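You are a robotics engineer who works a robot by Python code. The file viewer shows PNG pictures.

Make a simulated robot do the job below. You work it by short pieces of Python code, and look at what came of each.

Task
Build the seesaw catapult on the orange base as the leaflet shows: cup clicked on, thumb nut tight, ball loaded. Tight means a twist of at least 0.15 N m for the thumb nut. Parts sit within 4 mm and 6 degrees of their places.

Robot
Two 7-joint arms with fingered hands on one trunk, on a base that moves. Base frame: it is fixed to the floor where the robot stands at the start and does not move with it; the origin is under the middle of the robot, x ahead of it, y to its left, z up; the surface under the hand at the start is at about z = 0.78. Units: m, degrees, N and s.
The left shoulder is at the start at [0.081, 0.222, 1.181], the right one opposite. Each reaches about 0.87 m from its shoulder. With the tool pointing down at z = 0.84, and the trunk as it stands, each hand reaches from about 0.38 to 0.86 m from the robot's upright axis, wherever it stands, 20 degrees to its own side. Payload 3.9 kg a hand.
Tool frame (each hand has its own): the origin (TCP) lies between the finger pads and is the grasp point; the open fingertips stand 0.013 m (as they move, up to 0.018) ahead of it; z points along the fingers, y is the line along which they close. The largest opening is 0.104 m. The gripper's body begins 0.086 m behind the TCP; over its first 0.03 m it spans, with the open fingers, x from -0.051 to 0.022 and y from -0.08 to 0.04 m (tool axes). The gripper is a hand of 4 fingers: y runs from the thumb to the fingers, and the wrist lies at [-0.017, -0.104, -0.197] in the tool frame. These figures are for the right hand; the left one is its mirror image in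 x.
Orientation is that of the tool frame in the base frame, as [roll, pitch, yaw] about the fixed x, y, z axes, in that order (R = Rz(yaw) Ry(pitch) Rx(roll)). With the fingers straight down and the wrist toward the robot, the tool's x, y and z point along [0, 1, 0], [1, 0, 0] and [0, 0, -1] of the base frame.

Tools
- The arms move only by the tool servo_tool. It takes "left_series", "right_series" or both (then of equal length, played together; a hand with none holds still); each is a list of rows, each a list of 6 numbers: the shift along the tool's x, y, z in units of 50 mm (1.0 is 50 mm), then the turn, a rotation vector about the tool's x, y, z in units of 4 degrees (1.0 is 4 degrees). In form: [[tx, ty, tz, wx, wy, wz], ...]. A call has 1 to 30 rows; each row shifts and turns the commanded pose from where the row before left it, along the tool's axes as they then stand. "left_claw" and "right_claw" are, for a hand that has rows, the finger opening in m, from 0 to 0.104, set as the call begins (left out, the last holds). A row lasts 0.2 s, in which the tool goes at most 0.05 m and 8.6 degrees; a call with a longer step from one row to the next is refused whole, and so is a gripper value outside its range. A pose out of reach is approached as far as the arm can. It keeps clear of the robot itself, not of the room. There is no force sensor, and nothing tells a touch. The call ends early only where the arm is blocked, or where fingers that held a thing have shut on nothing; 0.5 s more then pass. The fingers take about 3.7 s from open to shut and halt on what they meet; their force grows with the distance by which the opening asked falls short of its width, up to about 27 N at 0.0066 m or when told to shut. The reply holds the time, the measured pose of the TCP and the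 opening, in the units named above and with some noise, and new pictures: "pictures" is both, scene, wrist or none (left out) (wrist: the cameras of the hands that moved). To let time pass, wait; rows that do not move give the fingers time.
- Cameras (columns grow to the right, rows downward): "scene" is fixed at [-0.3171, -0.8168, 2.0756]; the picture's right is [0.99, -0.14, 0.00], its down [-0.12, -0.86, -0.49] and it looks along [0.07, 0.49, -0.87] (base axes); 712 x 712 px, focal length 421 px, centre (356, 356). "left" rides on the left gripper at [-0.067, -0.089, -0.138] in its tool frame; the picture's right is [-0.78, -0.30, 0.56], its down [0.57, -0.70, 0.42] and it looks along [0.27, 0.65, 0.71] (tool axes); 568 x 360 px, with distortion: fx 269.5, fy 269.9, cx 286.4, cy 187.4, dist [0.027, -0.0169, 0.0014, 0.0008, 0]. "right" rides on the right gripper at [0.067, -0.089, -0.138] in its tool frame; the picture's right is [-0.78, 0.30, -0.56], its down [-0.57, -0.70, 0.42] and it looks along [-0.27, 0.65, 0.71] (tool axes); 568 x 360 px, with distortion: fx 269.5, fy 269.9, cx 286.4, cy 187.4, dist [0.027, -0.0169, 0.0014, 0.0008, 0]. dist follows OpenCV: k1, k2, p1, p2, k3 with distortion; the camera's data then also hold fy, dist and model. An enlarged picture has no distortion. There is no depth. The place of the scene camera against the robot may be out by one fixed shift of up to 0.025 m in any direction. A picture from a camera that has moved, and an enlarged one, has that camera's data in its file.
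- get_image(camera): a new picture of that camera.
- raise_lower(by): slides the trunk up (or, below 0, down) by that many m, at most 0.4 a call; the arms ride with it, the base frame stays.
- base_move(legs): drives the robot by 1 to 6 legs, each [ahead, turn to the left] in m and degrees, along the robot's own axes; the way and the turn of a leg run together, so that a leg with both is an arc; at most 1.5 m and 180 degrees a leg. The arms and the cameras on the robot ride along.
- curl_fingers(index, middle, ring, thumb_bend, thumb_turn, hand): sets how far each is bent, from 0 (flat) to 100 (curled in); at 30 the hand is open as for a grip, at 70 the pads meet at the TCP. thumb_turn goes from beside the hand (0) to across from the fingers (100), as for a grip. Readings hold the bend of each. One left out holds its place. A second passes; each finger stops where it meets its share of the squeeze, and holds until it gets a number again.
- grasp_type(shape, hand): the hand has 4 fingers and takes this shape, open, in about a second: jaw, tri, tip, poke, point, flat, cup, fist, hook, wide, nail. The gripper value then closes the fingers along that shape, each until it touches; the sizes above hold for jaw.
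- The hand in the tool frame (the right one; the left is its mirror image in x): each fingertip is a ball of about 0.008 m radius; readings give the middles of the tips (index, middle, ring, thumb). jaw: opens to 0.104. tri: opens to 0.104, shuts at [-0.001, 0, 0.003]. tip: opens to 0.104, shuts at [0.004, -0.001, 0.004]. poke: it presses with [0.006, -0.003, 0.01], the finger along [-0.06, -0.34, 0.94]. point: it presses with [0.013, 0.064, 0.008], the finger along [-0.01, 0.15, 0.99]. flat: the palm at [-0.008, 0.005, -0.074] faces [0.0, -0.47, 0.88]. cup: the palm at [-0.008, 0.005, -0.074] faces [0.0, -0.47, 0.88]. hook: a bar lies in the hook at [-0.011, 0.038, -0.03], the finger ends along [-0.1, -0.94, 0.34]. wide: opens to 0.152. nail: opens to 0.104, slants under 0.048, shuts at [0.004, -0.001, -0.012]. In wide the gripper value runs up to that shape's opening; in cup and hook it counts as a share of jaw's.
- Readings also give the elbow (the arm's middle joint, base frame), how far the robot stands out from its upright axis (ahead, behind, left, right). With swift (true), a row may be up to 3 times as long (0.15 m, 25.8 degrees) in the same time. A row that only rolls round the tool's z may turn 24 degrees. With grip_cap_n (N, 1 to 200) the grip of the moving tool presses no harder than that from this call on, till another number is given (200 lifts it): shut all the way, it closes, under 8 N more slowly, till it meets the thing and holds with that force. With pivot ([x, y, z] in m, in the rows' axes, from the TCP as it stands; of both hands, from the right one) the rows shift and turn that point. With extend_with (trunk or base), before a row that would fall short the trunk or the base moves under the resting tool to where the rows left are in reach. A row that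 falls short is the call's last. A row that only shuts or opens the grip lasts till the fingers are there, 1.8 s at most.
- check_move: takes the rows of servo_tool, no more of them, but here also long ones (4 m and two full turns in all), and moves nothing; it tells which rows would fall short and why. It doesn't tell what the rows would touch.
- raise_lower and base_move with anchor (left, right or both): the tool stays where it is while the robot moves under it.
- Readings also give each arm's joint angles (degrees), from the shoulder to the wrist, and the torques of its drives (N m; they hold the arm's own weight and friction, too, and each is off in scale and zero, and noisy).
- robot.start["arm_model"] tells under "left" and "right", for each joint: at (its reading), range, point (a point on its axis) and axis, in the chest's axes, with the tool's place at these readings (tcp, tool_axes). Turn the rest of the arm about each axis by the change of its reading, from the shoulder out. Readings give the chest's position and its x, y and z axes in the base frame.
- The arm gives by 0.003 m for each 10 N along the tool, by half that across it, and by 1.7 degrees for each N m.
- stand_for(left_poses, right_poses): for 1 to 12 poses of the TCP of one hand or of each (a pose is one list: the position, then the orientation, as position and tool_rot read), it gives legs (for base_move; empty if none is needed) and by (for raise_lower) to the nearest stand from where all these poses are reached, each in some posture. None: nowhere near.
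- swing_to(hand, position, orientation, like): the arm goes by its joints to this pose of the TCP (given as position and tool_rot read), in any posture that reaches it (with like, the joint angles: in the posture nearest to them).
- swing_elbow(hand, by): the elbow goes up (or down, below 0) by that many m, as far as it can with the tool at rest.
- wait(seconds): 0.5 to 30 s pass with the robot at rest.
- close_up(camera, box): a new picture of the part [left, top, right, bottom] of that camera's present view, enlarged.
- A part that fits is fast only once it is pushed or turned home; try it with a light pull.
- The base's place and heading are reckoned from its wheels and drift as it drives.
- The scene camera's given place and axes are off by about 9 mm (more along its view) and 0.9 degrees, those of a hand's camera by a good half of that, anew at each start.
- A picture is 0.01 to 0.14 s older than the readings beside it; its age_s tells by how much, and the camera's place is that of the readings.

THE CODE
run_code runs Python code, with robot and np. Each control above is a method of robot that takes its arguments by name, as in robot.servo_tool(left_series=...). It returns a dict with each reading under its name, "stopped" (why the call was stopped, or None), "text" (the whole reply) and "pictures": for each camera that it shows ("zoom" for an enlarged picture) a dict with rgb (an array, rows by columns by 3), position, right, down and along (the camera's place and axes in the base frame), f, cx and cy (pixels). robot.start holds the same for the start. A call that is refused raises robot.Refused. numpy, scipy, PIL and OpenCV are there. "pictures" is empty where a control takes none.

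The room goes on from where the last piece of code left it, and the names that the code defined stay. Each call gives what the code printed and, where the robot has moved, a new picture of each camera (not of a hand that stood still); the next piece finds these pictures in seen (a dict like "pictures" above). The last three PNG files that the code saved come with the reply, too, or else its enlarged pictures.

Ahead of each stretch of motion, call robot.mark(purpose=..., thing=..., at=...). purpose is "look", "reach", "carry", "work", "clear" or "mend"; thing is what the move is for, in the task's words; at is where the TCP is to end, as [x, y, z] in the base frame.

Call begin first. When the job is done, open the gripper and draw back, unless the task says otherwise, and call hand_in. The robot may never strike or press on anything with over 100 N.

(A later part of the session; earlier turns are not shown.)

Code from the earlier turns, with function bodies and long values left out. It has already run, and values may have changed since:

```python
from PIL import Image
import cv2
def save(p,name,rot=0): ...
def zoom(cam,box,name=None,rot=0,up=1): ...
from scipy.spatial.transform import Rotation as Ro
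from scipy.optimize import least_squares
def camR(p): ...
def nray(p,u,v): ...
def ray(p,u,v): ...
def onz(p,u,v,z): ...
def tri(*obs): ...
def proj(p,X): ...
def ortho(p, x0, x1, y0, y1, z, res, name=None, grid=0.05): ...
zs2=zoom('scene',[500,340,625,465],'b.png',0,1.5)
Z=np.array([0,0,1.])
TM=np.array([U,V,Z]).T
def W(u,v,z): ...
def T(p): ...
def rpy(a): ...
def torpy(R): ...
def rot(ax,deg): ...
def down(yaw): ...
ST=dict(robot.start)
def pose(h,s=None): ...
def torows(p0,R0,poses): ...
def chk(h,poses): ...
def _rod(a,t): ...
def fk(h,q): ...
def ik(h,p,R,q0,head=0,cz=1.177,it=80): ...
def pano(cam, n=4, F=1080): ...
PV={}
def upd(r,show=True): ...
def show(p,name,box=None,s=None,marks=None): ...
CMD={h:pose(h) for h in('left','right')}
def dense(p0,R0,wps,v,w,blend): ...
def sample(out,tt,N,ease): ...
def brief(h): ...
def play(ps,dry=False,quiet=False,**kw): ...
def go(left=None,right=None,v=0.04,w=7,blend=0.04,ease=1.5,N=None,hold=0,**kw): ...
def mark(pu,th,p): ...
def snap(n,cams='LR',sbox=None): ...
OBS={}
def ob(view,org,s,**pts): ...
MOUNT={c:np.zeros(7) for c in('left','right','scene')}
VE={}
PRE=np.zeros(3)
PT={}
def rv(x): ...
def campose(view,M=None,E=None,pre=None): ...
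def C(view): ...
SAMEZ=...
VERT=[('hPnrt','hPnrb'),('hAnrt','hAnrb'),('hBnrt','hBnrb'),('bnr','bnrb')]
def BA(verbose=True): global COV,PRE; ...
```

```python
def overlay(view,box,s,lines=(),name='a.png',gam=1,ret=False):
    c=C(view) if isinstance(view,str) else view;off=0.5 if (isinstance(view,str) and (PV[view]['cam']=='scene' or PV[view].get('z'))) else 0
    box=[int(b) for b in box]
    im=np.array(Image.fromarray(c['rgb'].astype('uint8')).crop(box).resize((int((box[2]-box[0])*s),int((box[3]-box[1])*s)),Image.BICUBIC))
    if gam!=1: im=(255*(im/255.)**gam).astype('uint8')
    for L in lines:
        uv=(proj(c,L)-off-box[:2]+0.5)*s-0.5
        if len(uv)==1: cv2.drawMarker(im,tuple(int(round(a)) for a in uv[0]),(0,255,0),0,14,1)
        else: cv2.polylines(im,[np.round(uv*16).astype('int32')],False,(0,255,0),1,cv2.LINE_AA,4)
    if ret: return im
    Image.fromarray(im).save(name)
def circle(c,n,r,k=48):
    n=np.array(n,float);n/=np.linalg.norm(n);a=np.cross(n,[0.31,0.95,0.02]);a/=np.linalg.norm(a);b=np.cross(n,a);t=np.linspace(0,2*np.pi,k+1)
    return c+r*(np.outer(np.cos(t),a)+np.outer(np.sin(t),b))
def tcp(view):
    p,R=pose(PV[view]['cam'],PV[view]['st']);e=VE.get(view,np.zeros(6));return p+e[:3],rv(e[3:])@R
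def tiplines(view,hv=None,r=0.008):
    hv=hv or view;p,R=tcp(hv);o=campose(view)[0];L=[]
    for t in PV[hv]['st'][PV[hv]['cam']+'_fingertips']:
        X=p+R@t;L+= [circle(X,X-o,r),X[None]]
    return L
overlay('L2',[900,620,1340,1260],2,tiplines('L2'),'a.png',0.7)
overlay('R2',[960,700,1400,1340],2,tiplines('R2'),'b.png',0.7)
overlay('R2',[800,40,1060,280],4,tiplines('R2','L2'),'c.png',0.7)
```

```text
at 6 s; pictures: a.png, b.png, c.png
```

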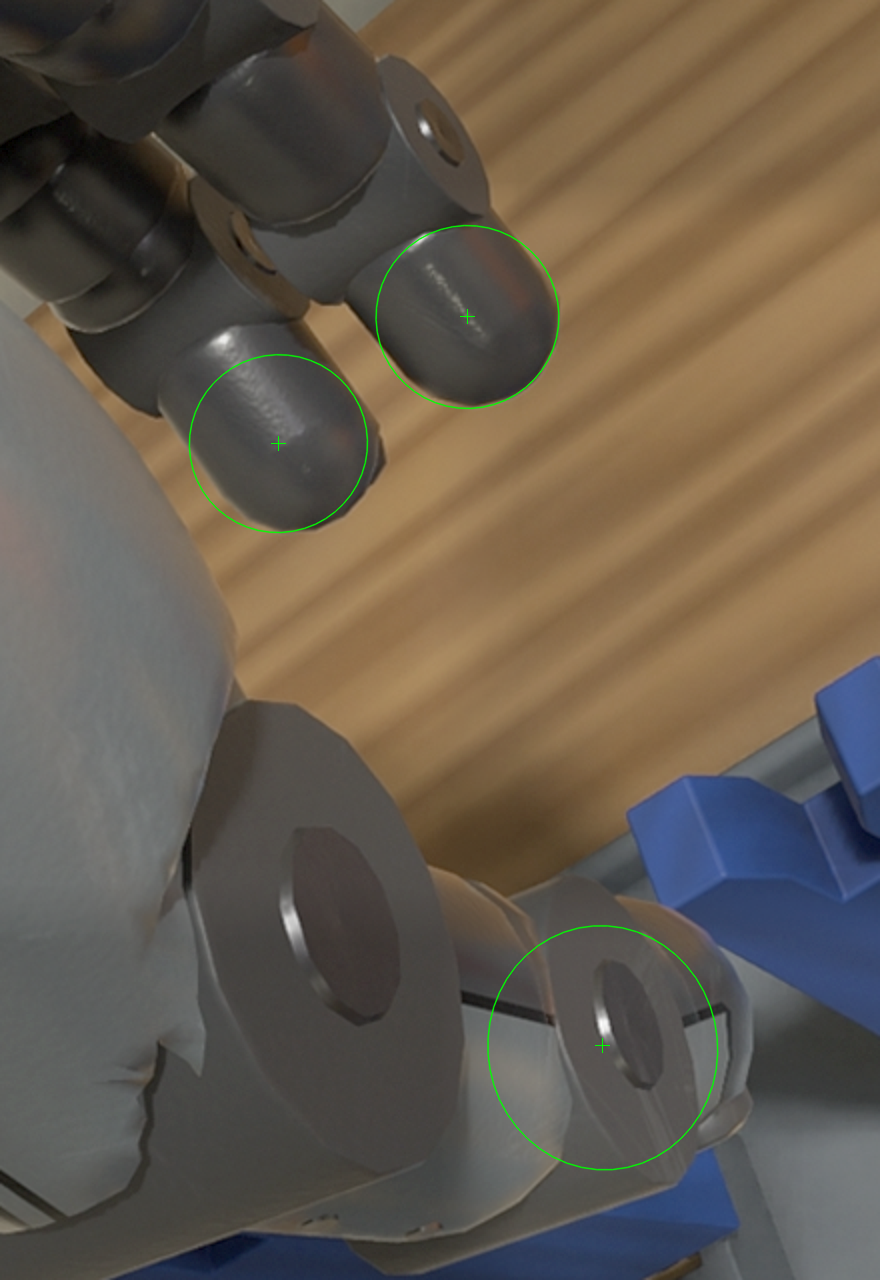

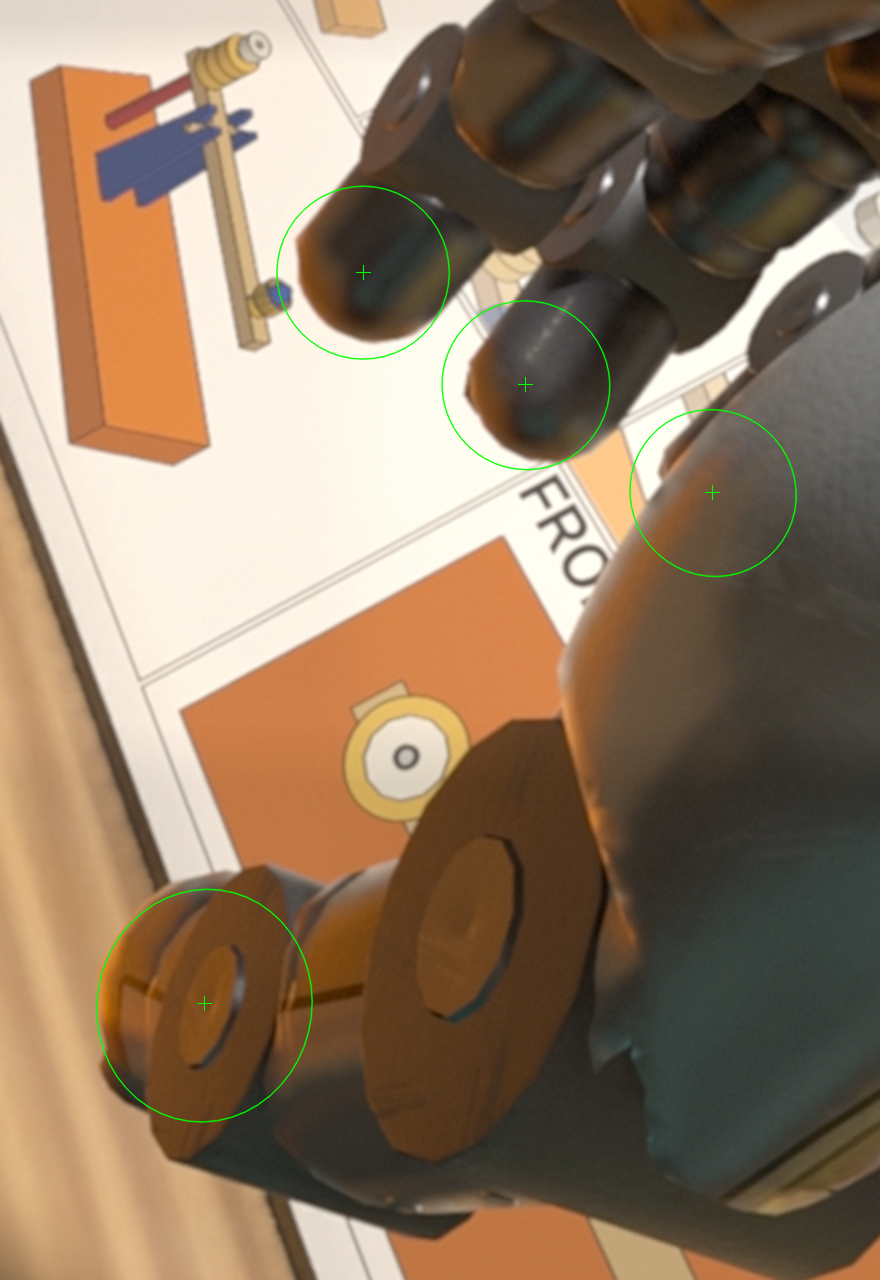

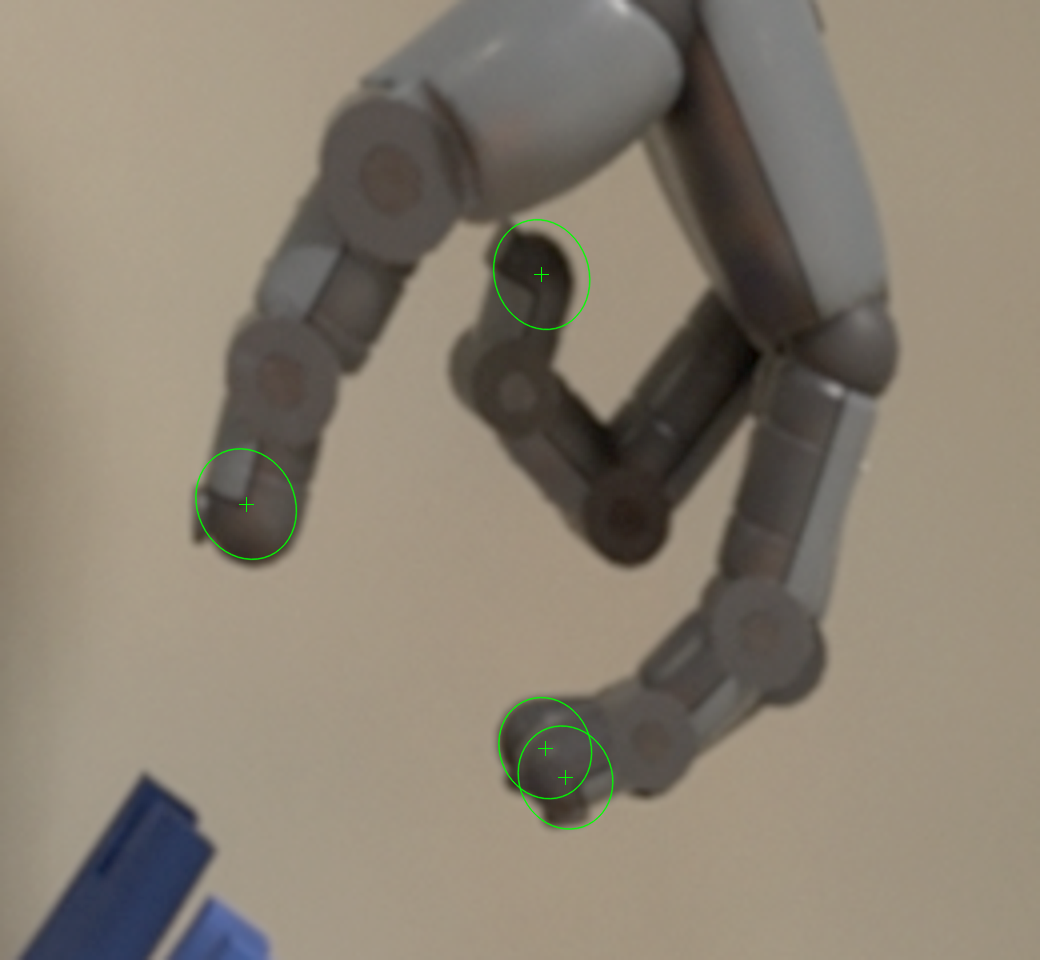

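```python
TIPOBS=[('L2','L2',0,(900+472/2,620+316/2)),('L2','L2',1,(900+290/2,620+442/2)),('L2','L2',3,(900+628/2,620+1025/2)),
('R2','R2',0,(960+382/2,700+257/2)),('R2','R2',1,(960+552/2,700+378/2)),('R2','R2',3,(960+220/2,700+995/2)),
('R2','L2',3,(800+252/4-.4,40+509/4-.4)),('R2','L2',1,(800+545/4-.4,40+748/4-.4))]
SAMEPOSE=[]
def BA(verbose=True,only=None):
    global PRE
    from collections import Counter
    cnt=Counter(k for v,k in OBS);names=[k for k in cnt if cnt[k]>1]
    views=sorted({v for v,k in OBS});hv=[v for v in views if PV[v]['cam']!='scene']
    for k in names:
        if k not in PT: PT[k]=tri(*[(C(v),*OBS[(v,kk)]) for v,kk in OBS if kk==k])[0]
    x0=np.r_[MOUNT['left'],MOUNT['right'],MOUNT['scene'],PRE,np.concatenate([VE.get(v,np.zeros(6)) for v in hv]),np.concatenate([PT[k] for k in names])]
    ix={k:i for i,k in enumerate(names)}
    by={v:([k for vv,k in OBS if vv==v and k in ix]) for v in views}
    TP={v:pose(PV[v]['cam'],PV[v]['st']) for v in hv}
    def un(x): return dict(left=x[:7],right=x[7:14],scene=x[14:21]),x[21:24],{v:x[24+6*i:30+6*i] for i,v in enumerate(hv)},x[24+6*len(hv):].reshape(-1,3)
    def res(x,det=False):
        M,pre,E,P=un(x);r=[];d={};cp={}
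        for v in views:
            o,R,f=cp[v]=campose(v,M,E,pre)
            if not by[v]: continue
            c=(P[[ix[k] for k in by[v]]]-o)@R
            e=f*c[:,:2]/c[:,2:]+[PV[v]['cx'],PV[v]['cy']]-np.array([OBS[(v,k)] for k in by[v]]);d[v]=e
            e=e.ravel()/(0.4 if v[0]=='S' else 0.7);r.append(np.sign(e)*np.sqrt(8*(np.sqrt(1+e*e/4)-1)))
        if det: return d
        for v,h,i,uv in TIPOBS:
            o,R,f=cp[v];p,Rt=TP[h];X=p+E[h][:3]+rv(E[h][3:])@Rt@PV[h]['st'][PV[h]['cam']+'_fingertips'][i];c=(X-o)@R
            r.append((f*c[:2]/c[2]+[PV[v]['cx'],PV[v]['cy']]-uv)*c[2]/f/0.0008)
        for c in M: r.append(M[c]/(np.array([.015]*3+[.016]*3+[.002]) if c=='scene' else np.array([.004]*3+[.008]*3+[.002])))
        r.append(pre/[.003,.003,.008])
        for v in hv: r.append(E[v]/([.0005]*3+[.0012]*3))
        for g in SAMEZ:
            z=P[[ix[k] for k in g if k in ix],2];r.append((z-z.mean())/0.0001)
        for a,b in VERT: r.append((P[ix[a],:2]-P[ix[b],:2])/0.0001)
        return np.concatenate(r)
    s=least_squares(res,x0,x_scale=1e-3,max_nfev=15);M,PRE,E,P=un(s.x);MOUNT.update(M);VE.update(E);PT.update({k:P[i] for k,i in ix.items()})
    sd=np.sqrt(np.diag(np.linalg.inv(s.jac.T@s.jac)));Ms,_,_,Ps=un(sd)
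    print('cost',s.cost,'dof',len(s.fun)-len(s.x),'pre',PRE)
    for c in M: print(c,(M[c]*1000).round(1),'+-',(Ms[c]*1000).round(1))
    for v,e in res(s.x,True).items():
        if only is None or v in only: print(v,'rms %.2f'%np.sqrt((e**2).mean()),[(k,x.round(1)) for k,x in zip(by[v],e) if np.linalg.norm(x)>1.8],(np.r_[T(E[v][:3]),T(E[v][3:])]*1000).round(1) if v in E else '')
    if verbose:
        for k in (names if verbose is True else verbose): print(k,T(PT[k]),(Ps[ix[k]]*1000).round(1))
for k in[('R0','bmfr'),('R2','hPnrt')]: OBS.pop(k)
BA('Afrt Anrt Aflt Anlt Annl Annr Anrs Anls Afrs hAnrb Bnrs post hole bnl bfl bnr bfr bnrb'.split())
```

```text
cost 90.21491308812995 dof 229 pre [-0.0006 -0.0008 -0.0019]
left [ 0.9  4.   4.7 -9.5  1.4  4.6  1.8] +- [0.6 0.5 0.7 1.8 2.  1.4 1.8]
right [ 1.2 -6.  -5.   2.1  2.6 -2.2  0.2] +- [0.5 0.5 0.8 1.6 1.6 1.1 1.2]
scene [-7.3 -6.9 23.6 -7.9  6.3  5.4 -0.1] +- [2.4 2.3 2.7 1.2 1.6 1.5 1.9]
L0 rms 0.39 [] [-0.2  0.3  0.2  0.5  0.9  0.7]
L1 rms 0.58 [('bmnr', array([ 0.3, -2.5]))] [ 0.2  0.1 -0.4  0.2  0.3  0.8]
L2 rms 0.39 [] [-0.2 -0.4 -0.5 -1.  -0.7 -1.2]
R0 rms 0.69 [('bmnr', array([-2.2, -0.8]))] [ 0.2 -0.3  0.2 -0.1  0.1 -0.9]
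R1 rms 0.36 [] [ 0.1 -0.   0.6  0.1 -0.2  0.4]
R2 rms 0.40 [] [-0.1  0.4 -0.1 -0.1 -0.3  0.4]
S2 rms 0.27 [] 
S2b rms 0.34 [] 
S2t rms 0.32 [] 
Sz2 rms 0.22 [] 
Afrt [0.6148 0.301  0.9048] [0.7 0.6 0.6]
Anrt [0.6035 0.3013 0.9041] [0.7 0.6 0.6]
Aflt [0.6155 0.3325 0.9044] [0.7 0.6 0.7]
Anlt [0.6043 0.3326 0.904 ] [0.7 0.6 0.7]
Annl [0.6041 0.3216 0.8842] [0.8 0.6 0.9]
Annr [0.6037 0.3122 0.8848] [0.8 0.6 0.9]
Anrs [0.6039 0.2921 0.8046] [0.7 0.6 0.7]
Anls [0.6044 0.3416 0.8043] [0.9 0.7 1.2]
Afrs [0.6149 0.2917 0.805 ] [0.7 0.7 0.7]
hAnrb [0.5977 0.2961 0.785 ] [0.7 0.7 0.7]
Bnrs [0.6053 0.3823 0.8042] [0.9 0.8 0.9]
post [0.6087 0.2268 0.882 ] [0.6 0.6 0.6]
hole [ 0.5092 -0.0653  0.81  ] [0.5 0.5 0.6]
bnl [ 0.4454 -0.0071  0.81  ] [0.5 0.5 0.6]
bfl [ 0.575  -0.0088  0.8101] [0.5 0.5 0.6]
bnr [ 0.4396 -0.3661  0.8101] [0.7 0.6 0.6]
bfr [ 0.5687 -0.3679  0.81  ] [0.7 0.6 0.6]
bnrb [ 0.4395 -0.3661  0.7821] [0.7 0.6 0.7]
at 6 s; pictures: none, as the robot has not moved
```

```python
YB=-0.88
g=W(0.6100,0.3165,0.8812)
mark('reach','first blue upright',g)
go(left=[(g,down(YB))],v=0.022,left_claw=0.028)
go(left=[(g,down(YB))],N=1,left_claw=0.0)
def zsnap(n,cam,X,size=96,name=None,up=2,gam=1):
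    # one enlarged picture round the world point X
    full=robot.get_image(camera=cam)['pictures'][cam];u,v=proj(full,X)[0]
    w,h=(size,size*360/568) if cam!='scene' else (size,size);Hh,Ww=full['rgb'].shape[:2]
    x0=int(np.clip(u-w/2,0,Ww-w));y0=int(np.clip(v-h/2,0,Hh-h))
    z=zoom(cam,[x0,y0,x0+w,y0+h]);z.update(cam=cam,z=True,st={k:v for k,v in ST.items() if k not in('pictures','arm_model','text')},cmd=dict(CMD));PV[n]=z
    if name: overlay(n,[0,0,z['rgb'].shape[1],z['rgb'].shape[0]],up,[],name,gam)
zsnap('R3','right',g,120,'a.png',2,0.7)
zsnap('L3','left',g-[0,0,0.02],220,'b.png',2,0.7)
```

```text
["left joints allow a turn about the tool's z of: [150.0, -170.0]"]
left t 7.5 T [0.6101 0.3157 0.8801] meas-cmd mm [ 0.1 -0.8 -1.1] deg [-0.1   0.1   0.38] open 0.0282 q [16.1, 28.3, -4.1, 104.8, 22.8, -80.4, 14.8] elbow [0.185 0.352 0.938] cz 1.1768
   tips [[-0.0094, 0.0208, 0.0034], [0.0113, 0.0225, 0.0044], [0.0302, -0.0071, -0.055], [0.0002, -0.0231, 0.0025]] tq [12.79, 6.28, 5.06, 7.86, -0.87, 0.73, 0.15]
["left joints allow a turn about the tool's z of: [150.0, -170.0]"]
left t 9.2 T [0.6104 0.3156 0.8801] meas-cmd mm [ 0.4 -0.9 -1.1] deg [ 0.    0.   -0.22] open 0.0066 q [16.1, 28.4, -4.0, 104.8, 23.2, -80.2, 14.3] elbow [0.185 0.352 0.938] cz 1.1768
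   tips [[-0.0091, 0.0105, 0.0038], [0.0108, 0.0086, 0.0036], [0.0298, -0.0069, -0.0585], [-0.0001, -0.0137, 0.0022]] tq [11.39, 5.78, 5.17, 7.72, -0.87, 0.72, 0.16]
at 9 s; pictures: scene, left, a.png, b.png
```

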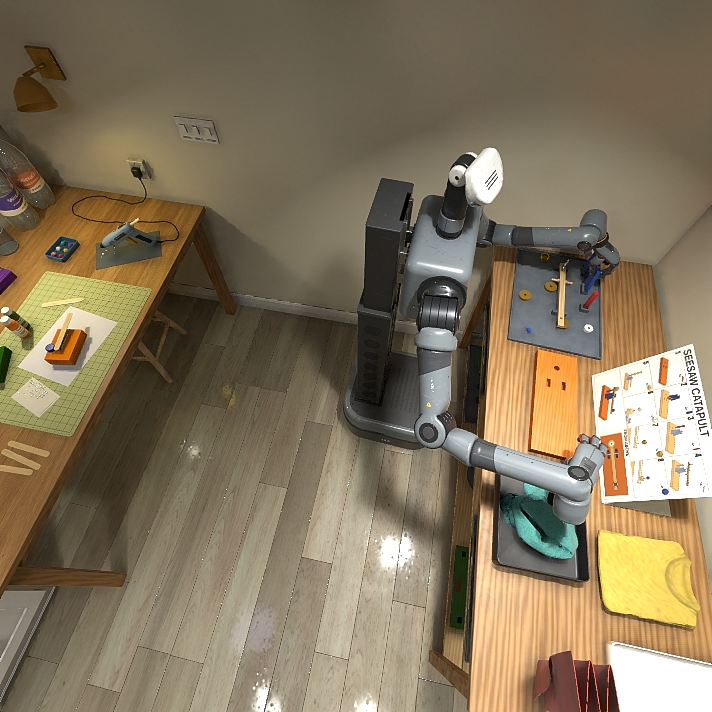

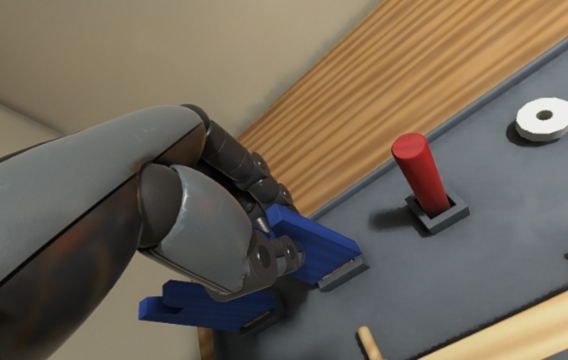

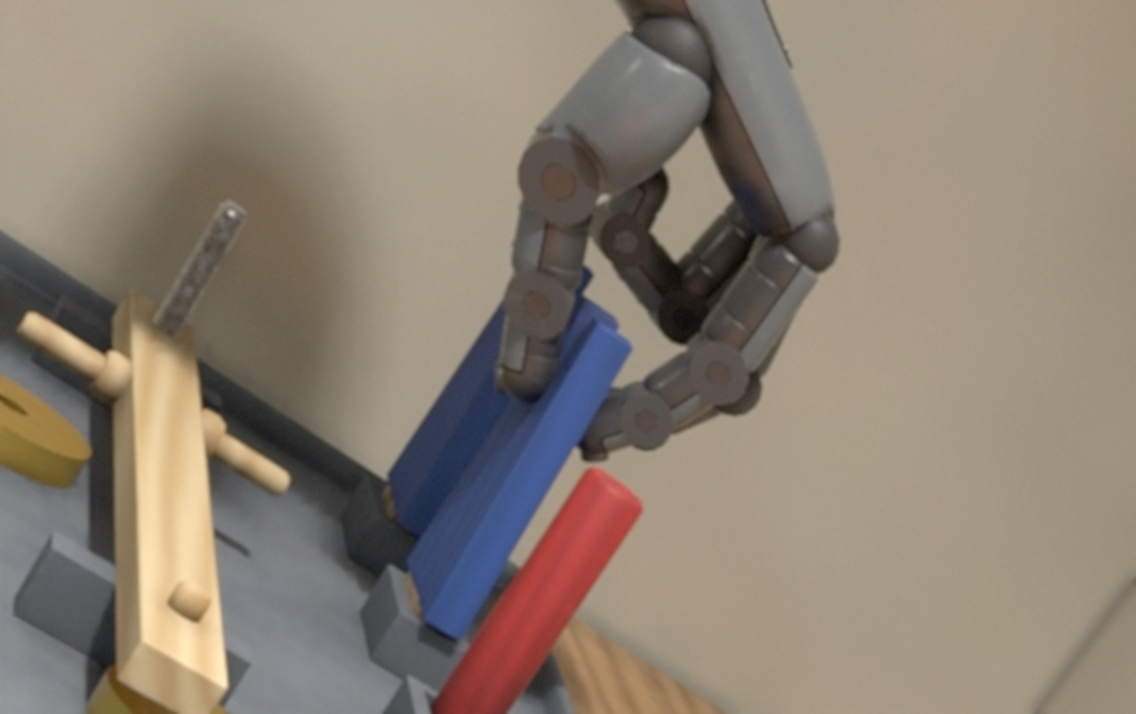

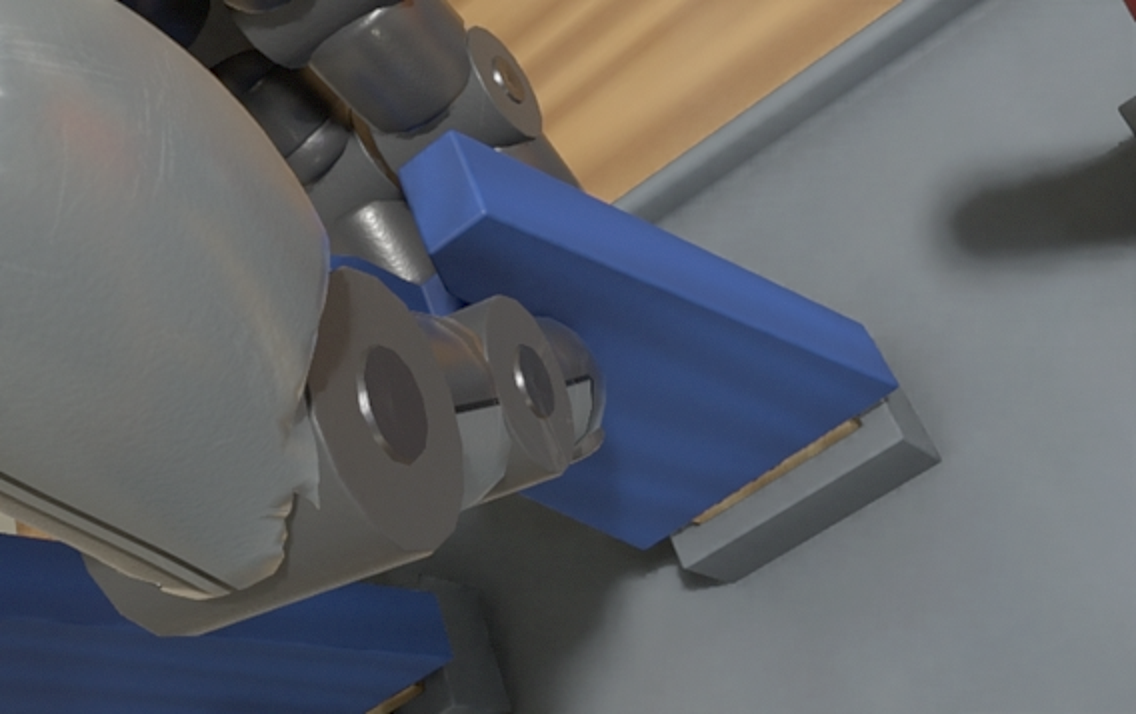

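```python
snap('3p','L')
SF=np.mean([PT[k] for k in('sFnl','sFfl','sFfr','sFnr')],0);SN=np.mean([PT[k] for k in('sNnl','sNfl','sNfr','sNnr')],0);print(T(SF),T(SN))
tgt=SF+W(0.001,0,0.107)
wps=[(g+[0,0,0.022],down(YB),0.012),(g+[0,0,0.055],down(YB),0.025),(W(0.555,0.26,0.945),down(YB)),(tgt+[0,0,0.025],down(YB)),(tgt,down(YB),0.015)]
go(left=wps,dry=True)
mark('carry','first blue upright',tgt)
go(left=wps,blend=0.03)
snap('4','L')
zsnap('R4','right',SF+[0,0,0.04],190,'R.png',2,0.8)
zsnap('S4','scene',SF+[0,0,0.04],118,'S.png',1.5,0.8)
```

```text
[ 0.5322 -0.1278  0.8101] [ 0.4842 -0.127   0.8101]
18 rows every row is in reach
left fingertips at the last pose, as now bent (base frame): [[0.447, -0.336, 0.913], [0.454, -0.319, 0.914], [0.447, -0.295, 0.976], [0.429, -0.32, 0.915]]
["left joints allow a turn about the tool's z of: [160.0, -90.0]"]
left t 13.3 T [ 0.534  -0.1277  0.9159] meas-cmd mm [ 0.9  0.1 -1.2] deg [ 0.1   0.1  -0.22] open 0.0067 q [55.7, 12.5, -64.1, 97.5, 19.7, -95.7, 79.0] elbow [0.331 0.217 1.03 ] cz 1.1769
   tips [[-0.0091, 0.0105, 0.0038], [0.0108, 0.0086, 0.0036], [0.0301, -0.0042, -0.064], [-0.0001, -0.0137, 0.0022]] tq [13.24, -0.78, 8.64, 5.4, -1.41, 0.28, 0.03]
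at 13 s; pictures: scene, left, L.png, R.png, S.png
```

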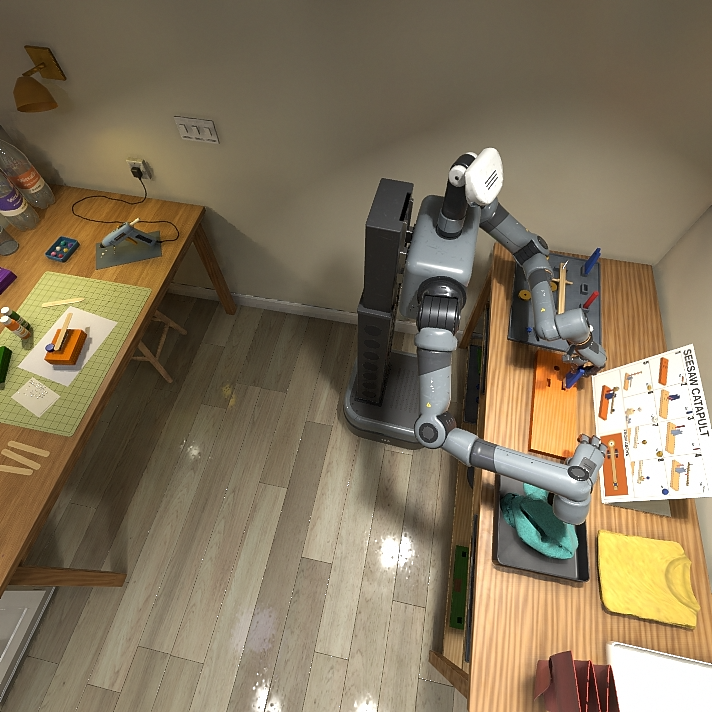

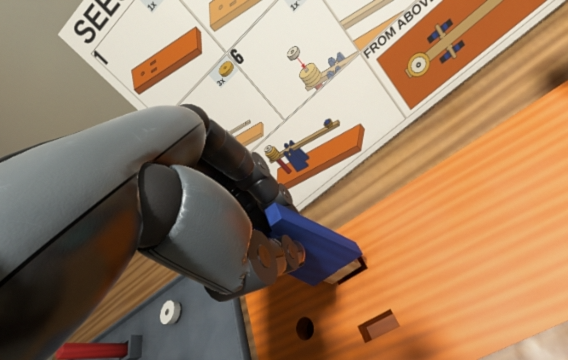

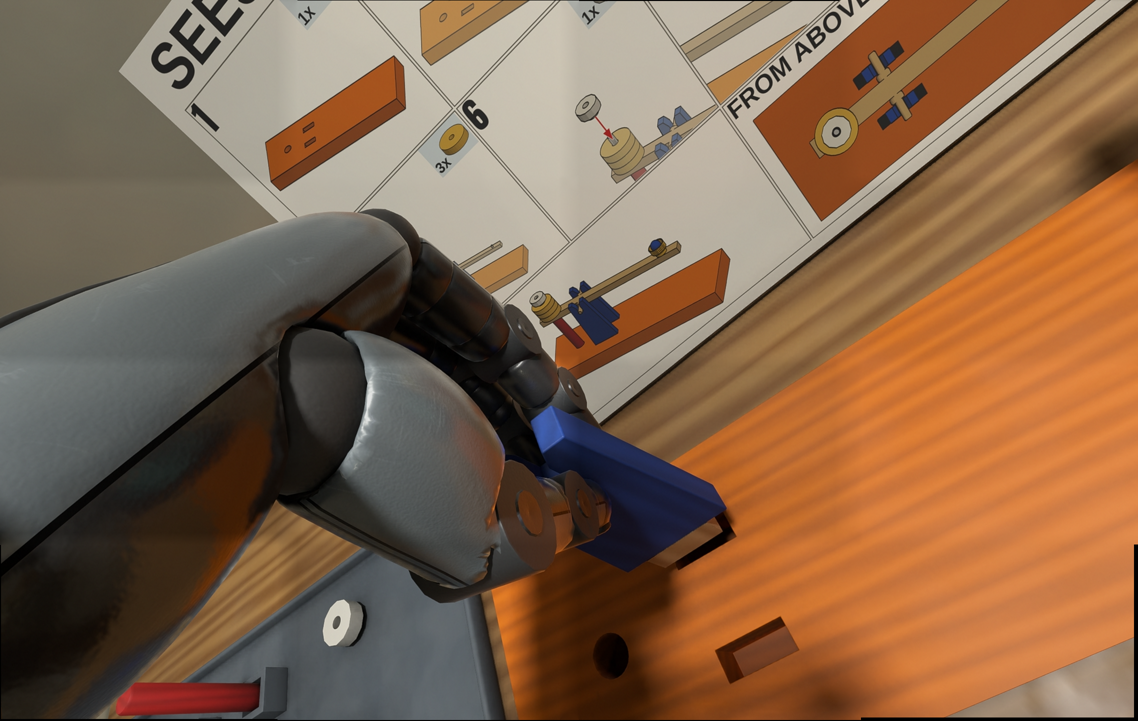

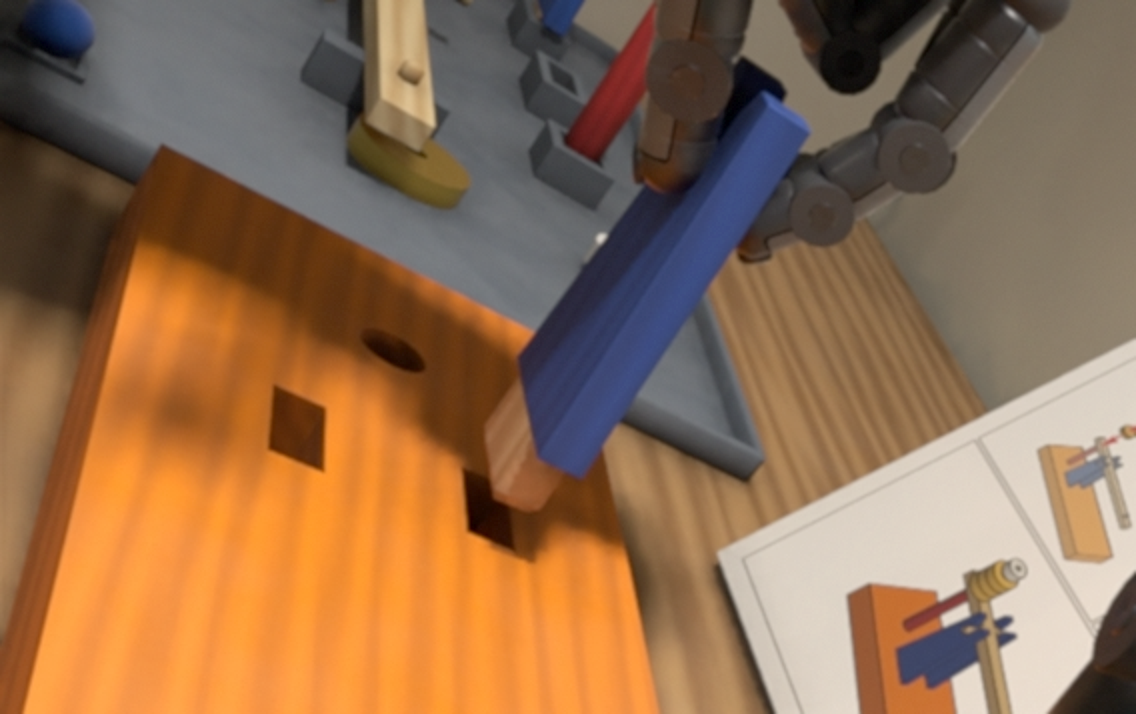

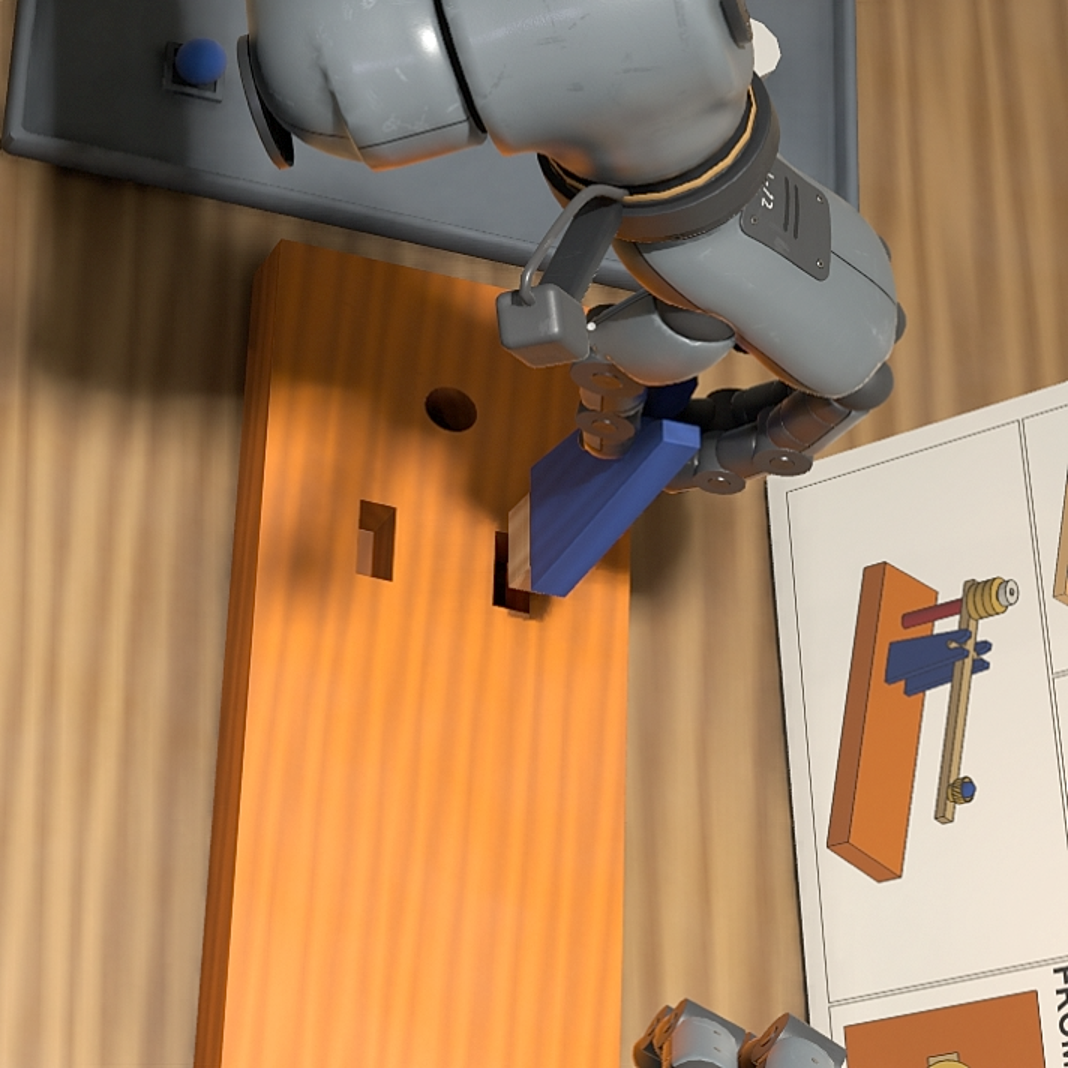

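```python
def same(view,ref):
    for k in('position','right','down','along','st'): PV[view][k]=PV[ref][k]
    PV[view].pop('_R',None);VE[view]=VE[ref].copy()
same('R4','R2')
def baselines(): return [np.array([PT['s'+a+b] for b in('nl','fl','fr','nr','nl')]) for a in 'NF']+[circle(PT['hole'],Z,0.0093)]
overlay('R4',[100,20,440,300],4,baselines(),'a.png',0.8)
overlay('L4',[1030,780,1630,1400],2,[],'b.png',0.7)
overlay('L3p',[500,380,2276,1440],0.8,[],'c.png',0.7)
```

```text
at 13 s; pictures: a.png, b.png, c.png
```

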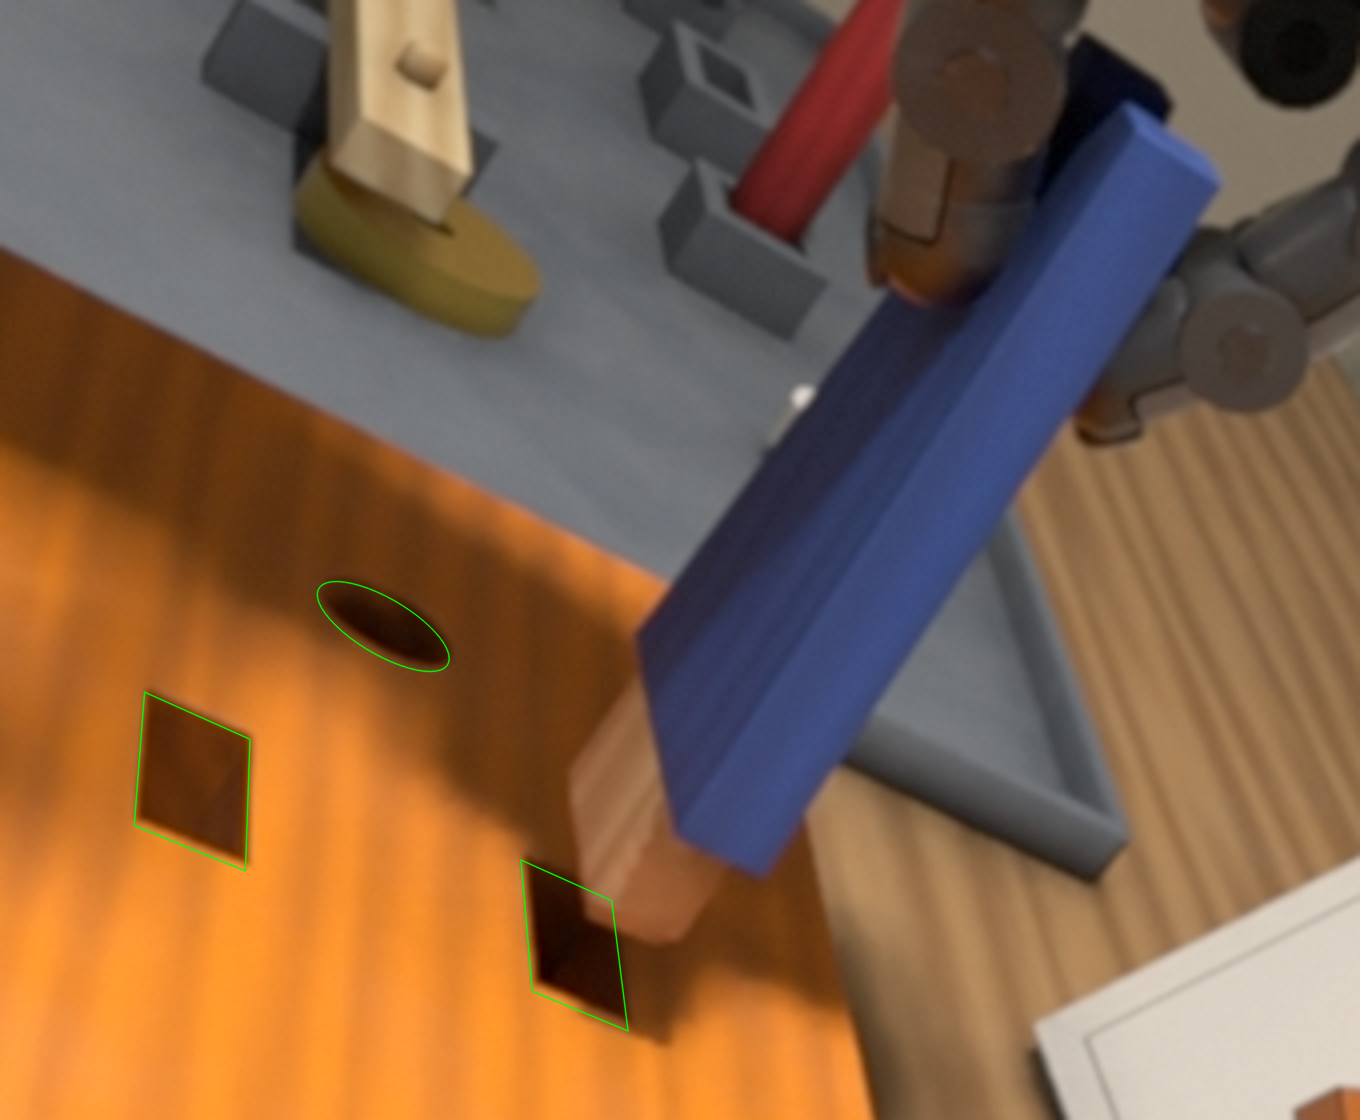

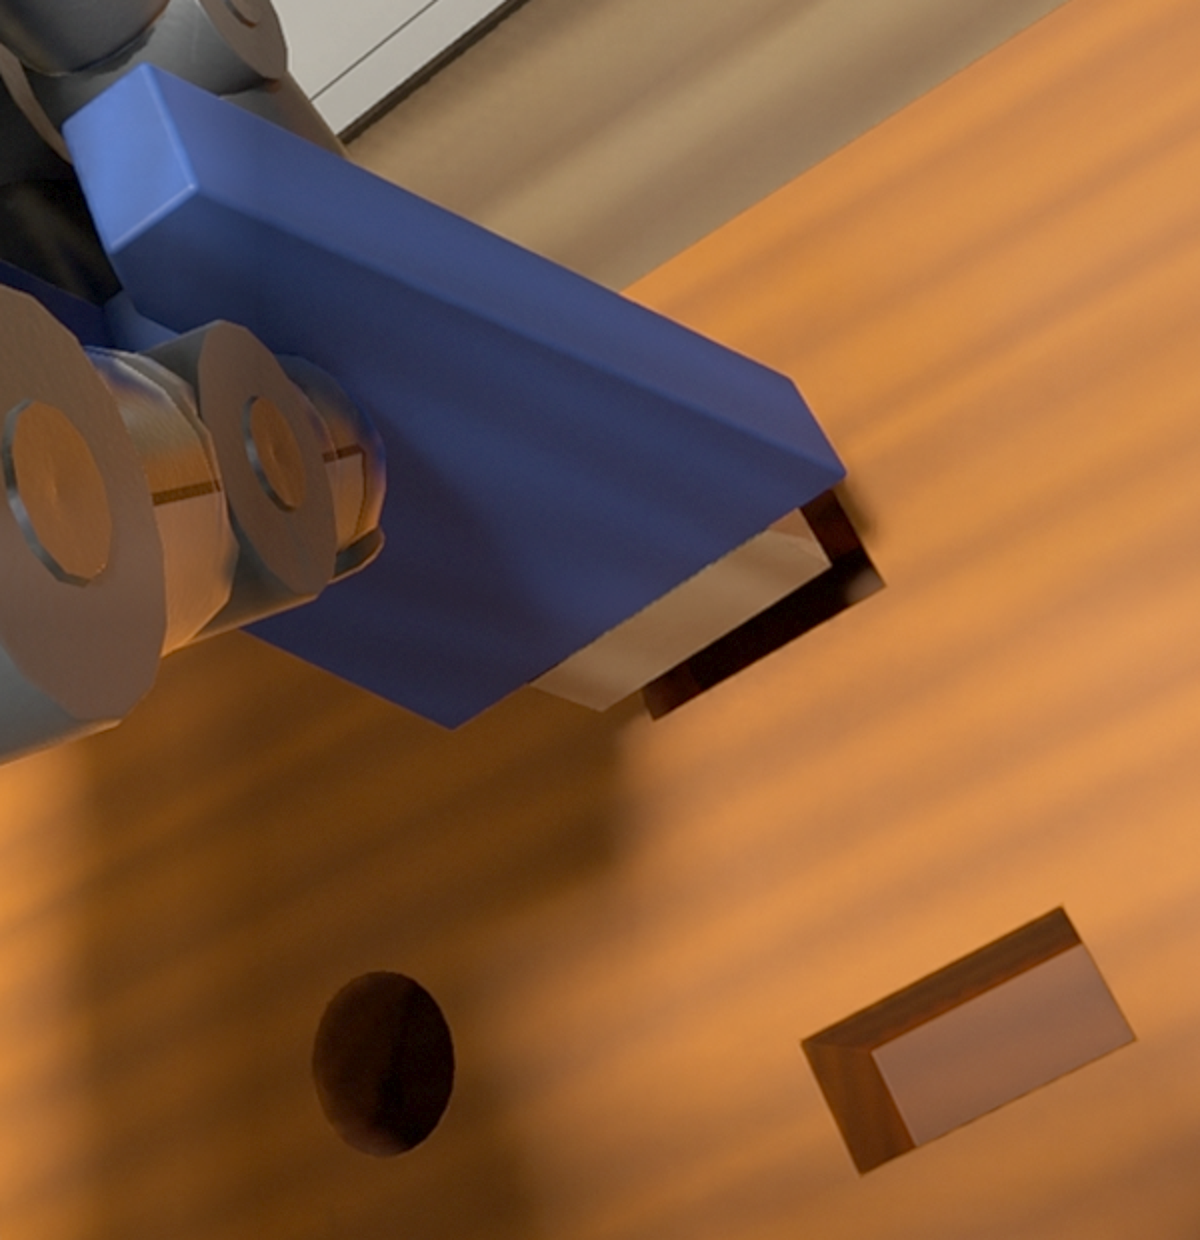

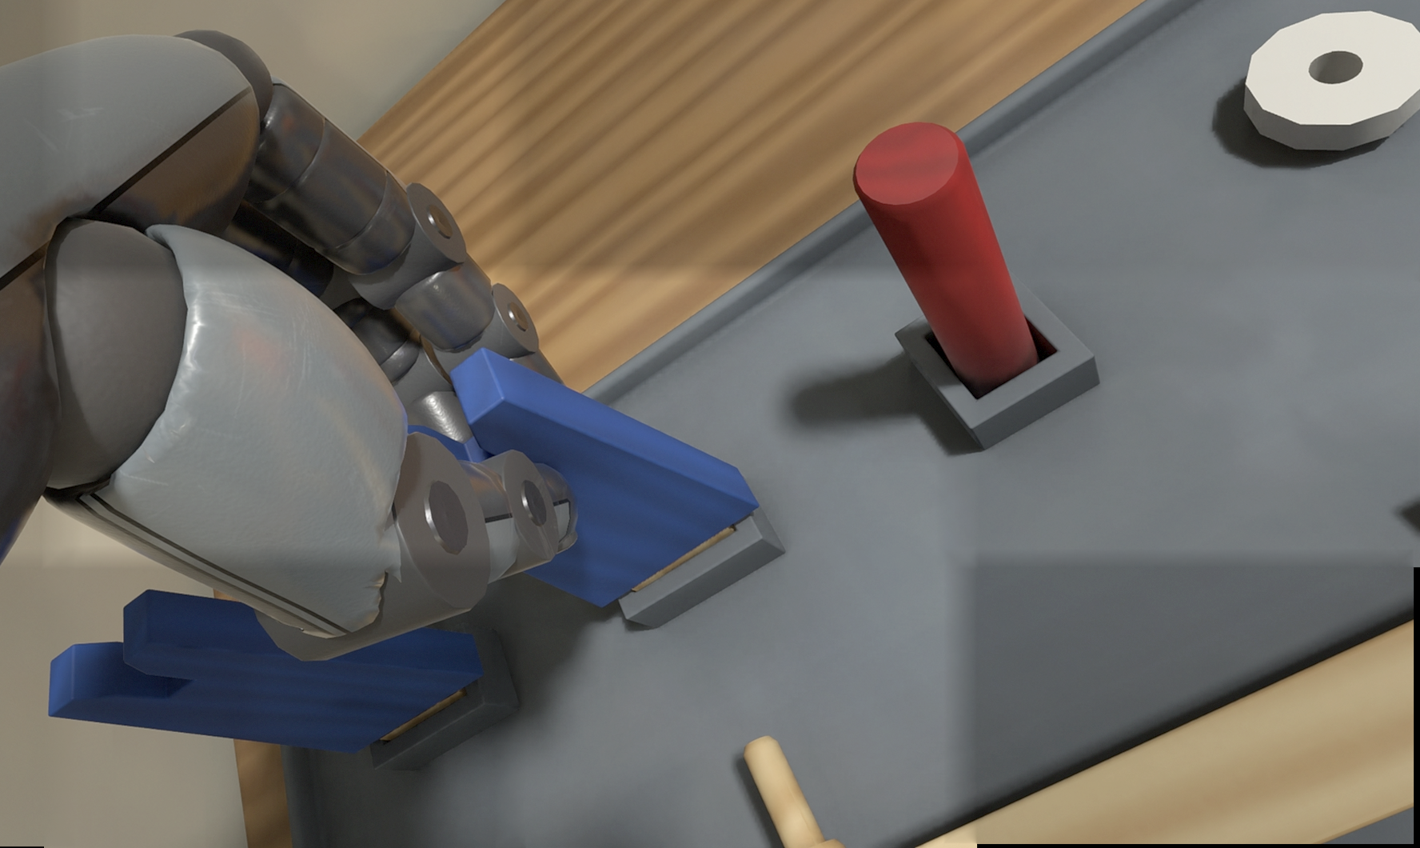

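```python
ob('L4',(1030,780),2,sNfl=(801,1041),sNfr=(1062,906),sNnr=(1137,1040),sNnl=(862,1175),sFnl=(653,719),sFnr=(886,586),hole=(383.5,1063),H4frt=(146,62),H4nrt=(198,188),H4frs=(792,379),H4nrs=(848,476),H4nls=(453,730))
ob('L4',(0,0),0.5,nut=(336.5,622.3),fan=(836.3,131.6),faBL=(821.5,220.5))
ob('R4',(100,20),4,H4frt=(1221,183),H4nrt=(1135,121),H4frs=(763,880),H4nrs=(676,832),H4nls=(636,637),sNnl=(146,691),sNfl=(251,737),sNfr=(248,868),sNnr=(137,821),hole=(383,625),lfi=(1084,1039),lfo=(1034,1025),bmnr=(362,118))
ob('S4',(0,0),1.5,H4frt=(700.5,447),H4nrt=(664,439),H4frs=(565,597),H4nrs=(531,590),H4nls=(531,468))
ob('L3p',(500,380),0.8,nut=(1335.5,67.5),post=(907,163.5),hPnrt=(1095,355),hPnrb=(1099,382),hPflt=(894,331),hPinr=(1058,350),hPinl=(977,399),hAnrb=(785,551),Bflt=(51,661),Bnlt=(49,715),Bfrt=(147,590),Bnls=(355,752))
ob('L0',(1290,380),1.5,Bfrt=(152,265),Bflt=(27,309),Bnlt=(30,349),Bnls=(162,536))
ob('S0',(0,0),1,)
BA('H4frt H4nrt H4frs H4nrs H4nls sFnl sFfl sFfr sFnr sNnl sNfl sNfr sNnr hole Bflt Bnlt Bfrt Bnls Bnrs post nut'.split(),['L4','R4','S4','L3p'])
UP=dict(frt=(.0057,-.0158,.1),nrt=(-.0057,-.0158,.1),flt=(.0057,.0158,.1),nlt=(-.0057,.0158,.1),frs=(.0057,-.0248,0),nrs=(-.0057,-.0248,0),fls=(.0057,.0248,0),nls=(-.0057,.0248,0))
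def fitpose(model,pref,p0):
    ob_=[(C(v),OBS[(v,k)],np.array(model[k[len(pref):]]),v,k) for v,k in OBS if k.startswith(pref) and k[len(pref):] in model]
    def res(x): return np.concatenate([(proj(c,TM@(x[:3]+rv(x[3:])@m))[0]-uv)*(1.7 if v[0]=='S' else 1) for c,uv,m,v,k in ob_])
    s=least_squares(res,np.r_[T(p0),0,0,0],loss='soft_l1',x_scale=1e-3)
    print(pref,'T',s.x[:3],'rot deg',np.degrees(s.x[3:]).round(2),'rms',np.sqrt((s.fun**2).mean()).round(2))
    return TM@s.x[:3],TM@rv(s.x[3:])
pH,RH=fitpose(UP,'H4',SF);pB,RB=fitpose(UP,'B',PT['Bnrs'])
SF=np.mean([PT[k] for k in('sFnl','sFfl','sFfr','sFnr')],0);SN=np.mean([PT[k] for k in('sNnl','sNfl','sNfr','sNnr')],0);print(T(SF),T(SN))
d=T(PT['bnl']+PT['bfl']-PT['bnr']-PT['bfr']);YB=-np.degrees(np.arctan2(d[0],d[1]));print(YB)
```

```text
cost 115.83502945373162 dof 300 pre [-0.0006 -0.0008 -0.0015]
left [ 1.1  3.8  4.8 -9.5  0.7  5.4  1.6] +- [0.5 0.4 0.7 1.4 1.3 1.1 1.5]
right [ 1.2 -6.5 -5.   0.7  1.8 -1.4  0.3] +- [0.5 0.5 0.7 1.2 1.3 1.  1.1]
scene [-6.3 -7.4 23.9 -7.5  5.6  6.2 -0. ] +- [2.1 1.8 2.4 1.  1.4 1.2 1.8]
L3p rms 0.45 [] [ 0.4 -0.4  0.4 -0.5  0.5  0.3]
L4 rms 0.32 [] [ 0.5 -0.6 -0.2  0.2 -1.2 -0.1]
R4 rms 0.41 [] [-0.3 -0.2  0.1 -0.3  1.  -0.3]
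S4 rms 0.18 [] 
H4frt [ 0.5375 -0.1418  0.9403] [0.5 0.4 0.5]
H4nrt [ 0.5254 -0.1423  0.941 ] [0.5 0.4 0.6]
H4frs [ 0.5373 -0.1507  0.8406] [0.5 0.4 0.6]
H4nrs [ 0.5255 -0.1509  0.8414] [0.5 0.4 0.6]
H4nls [ 0.5253 -0.1013  0.8403] [0.5 0.4 0.7]
sFnl [ 0.5259 -0.1117  0.81  ] [0.4 0.4 0.5]
sFfl [ 0.5384 -0.1121  0.8101] [0.4 0.4 0.5]
sFfr [ 0.538  -0.1425  0.8101] [0.4 0.4 0.5]
sFnr [ 0.5253 -0.1424  0.81  ] [0.4 0.4 0.5]
sNnl [ 0.4778 -0.1109  0.81  ] [0.4 0.4 0.5]
sNfl [ 0.4906 -0.1111  0.81  ] [0.4 0.4 0.5]
sNfr [ 0.49   -0.1417  0.81  ] [0.4 0.4 0.5]
sNnr [ 0.4773 -0.1417  0.8101] [0.4 0.4 0.5]
hole [ 0.5088 -0.0648  0.81  ] [0.4 0.4 0.5]
Bflt [0.6167 0.4231 0.9036] [0.8 0.7 0.7]
Bnlt [0.6052 0.423  0.9036] [0.8 0.7 0.7]
Bfrt [0.6156 0.3909 0.9043] [0.8 0.6 0.7]
Bnls [0.6049 0.4313 0.8045] [0.9 0.7 1. ]
Bnrs [0.6051 0.3827 0.8041] [0.8 0.6 0.8]
post [0.6084 0.2272 0.8819] [0.5 0.5 0.5]
nut [0.6201 0.1357 0.7992] [0.5 0.5 0.5]
H4 T [ 0.5312 -0.126   0.8406] rot deg [0.12 0.03 0.77] rms 0.62
B T [0.6109 0.4072 0.8037] rot deg [-0.02 -0.12 -0.54] rms 0.8
[ 0.5319 -0.1272  0.81  ] [ 0.4839 -0.1264  0.81  ]
-0.9814082641388312
at 13 s; pictures: none, as the robot has not moved
```

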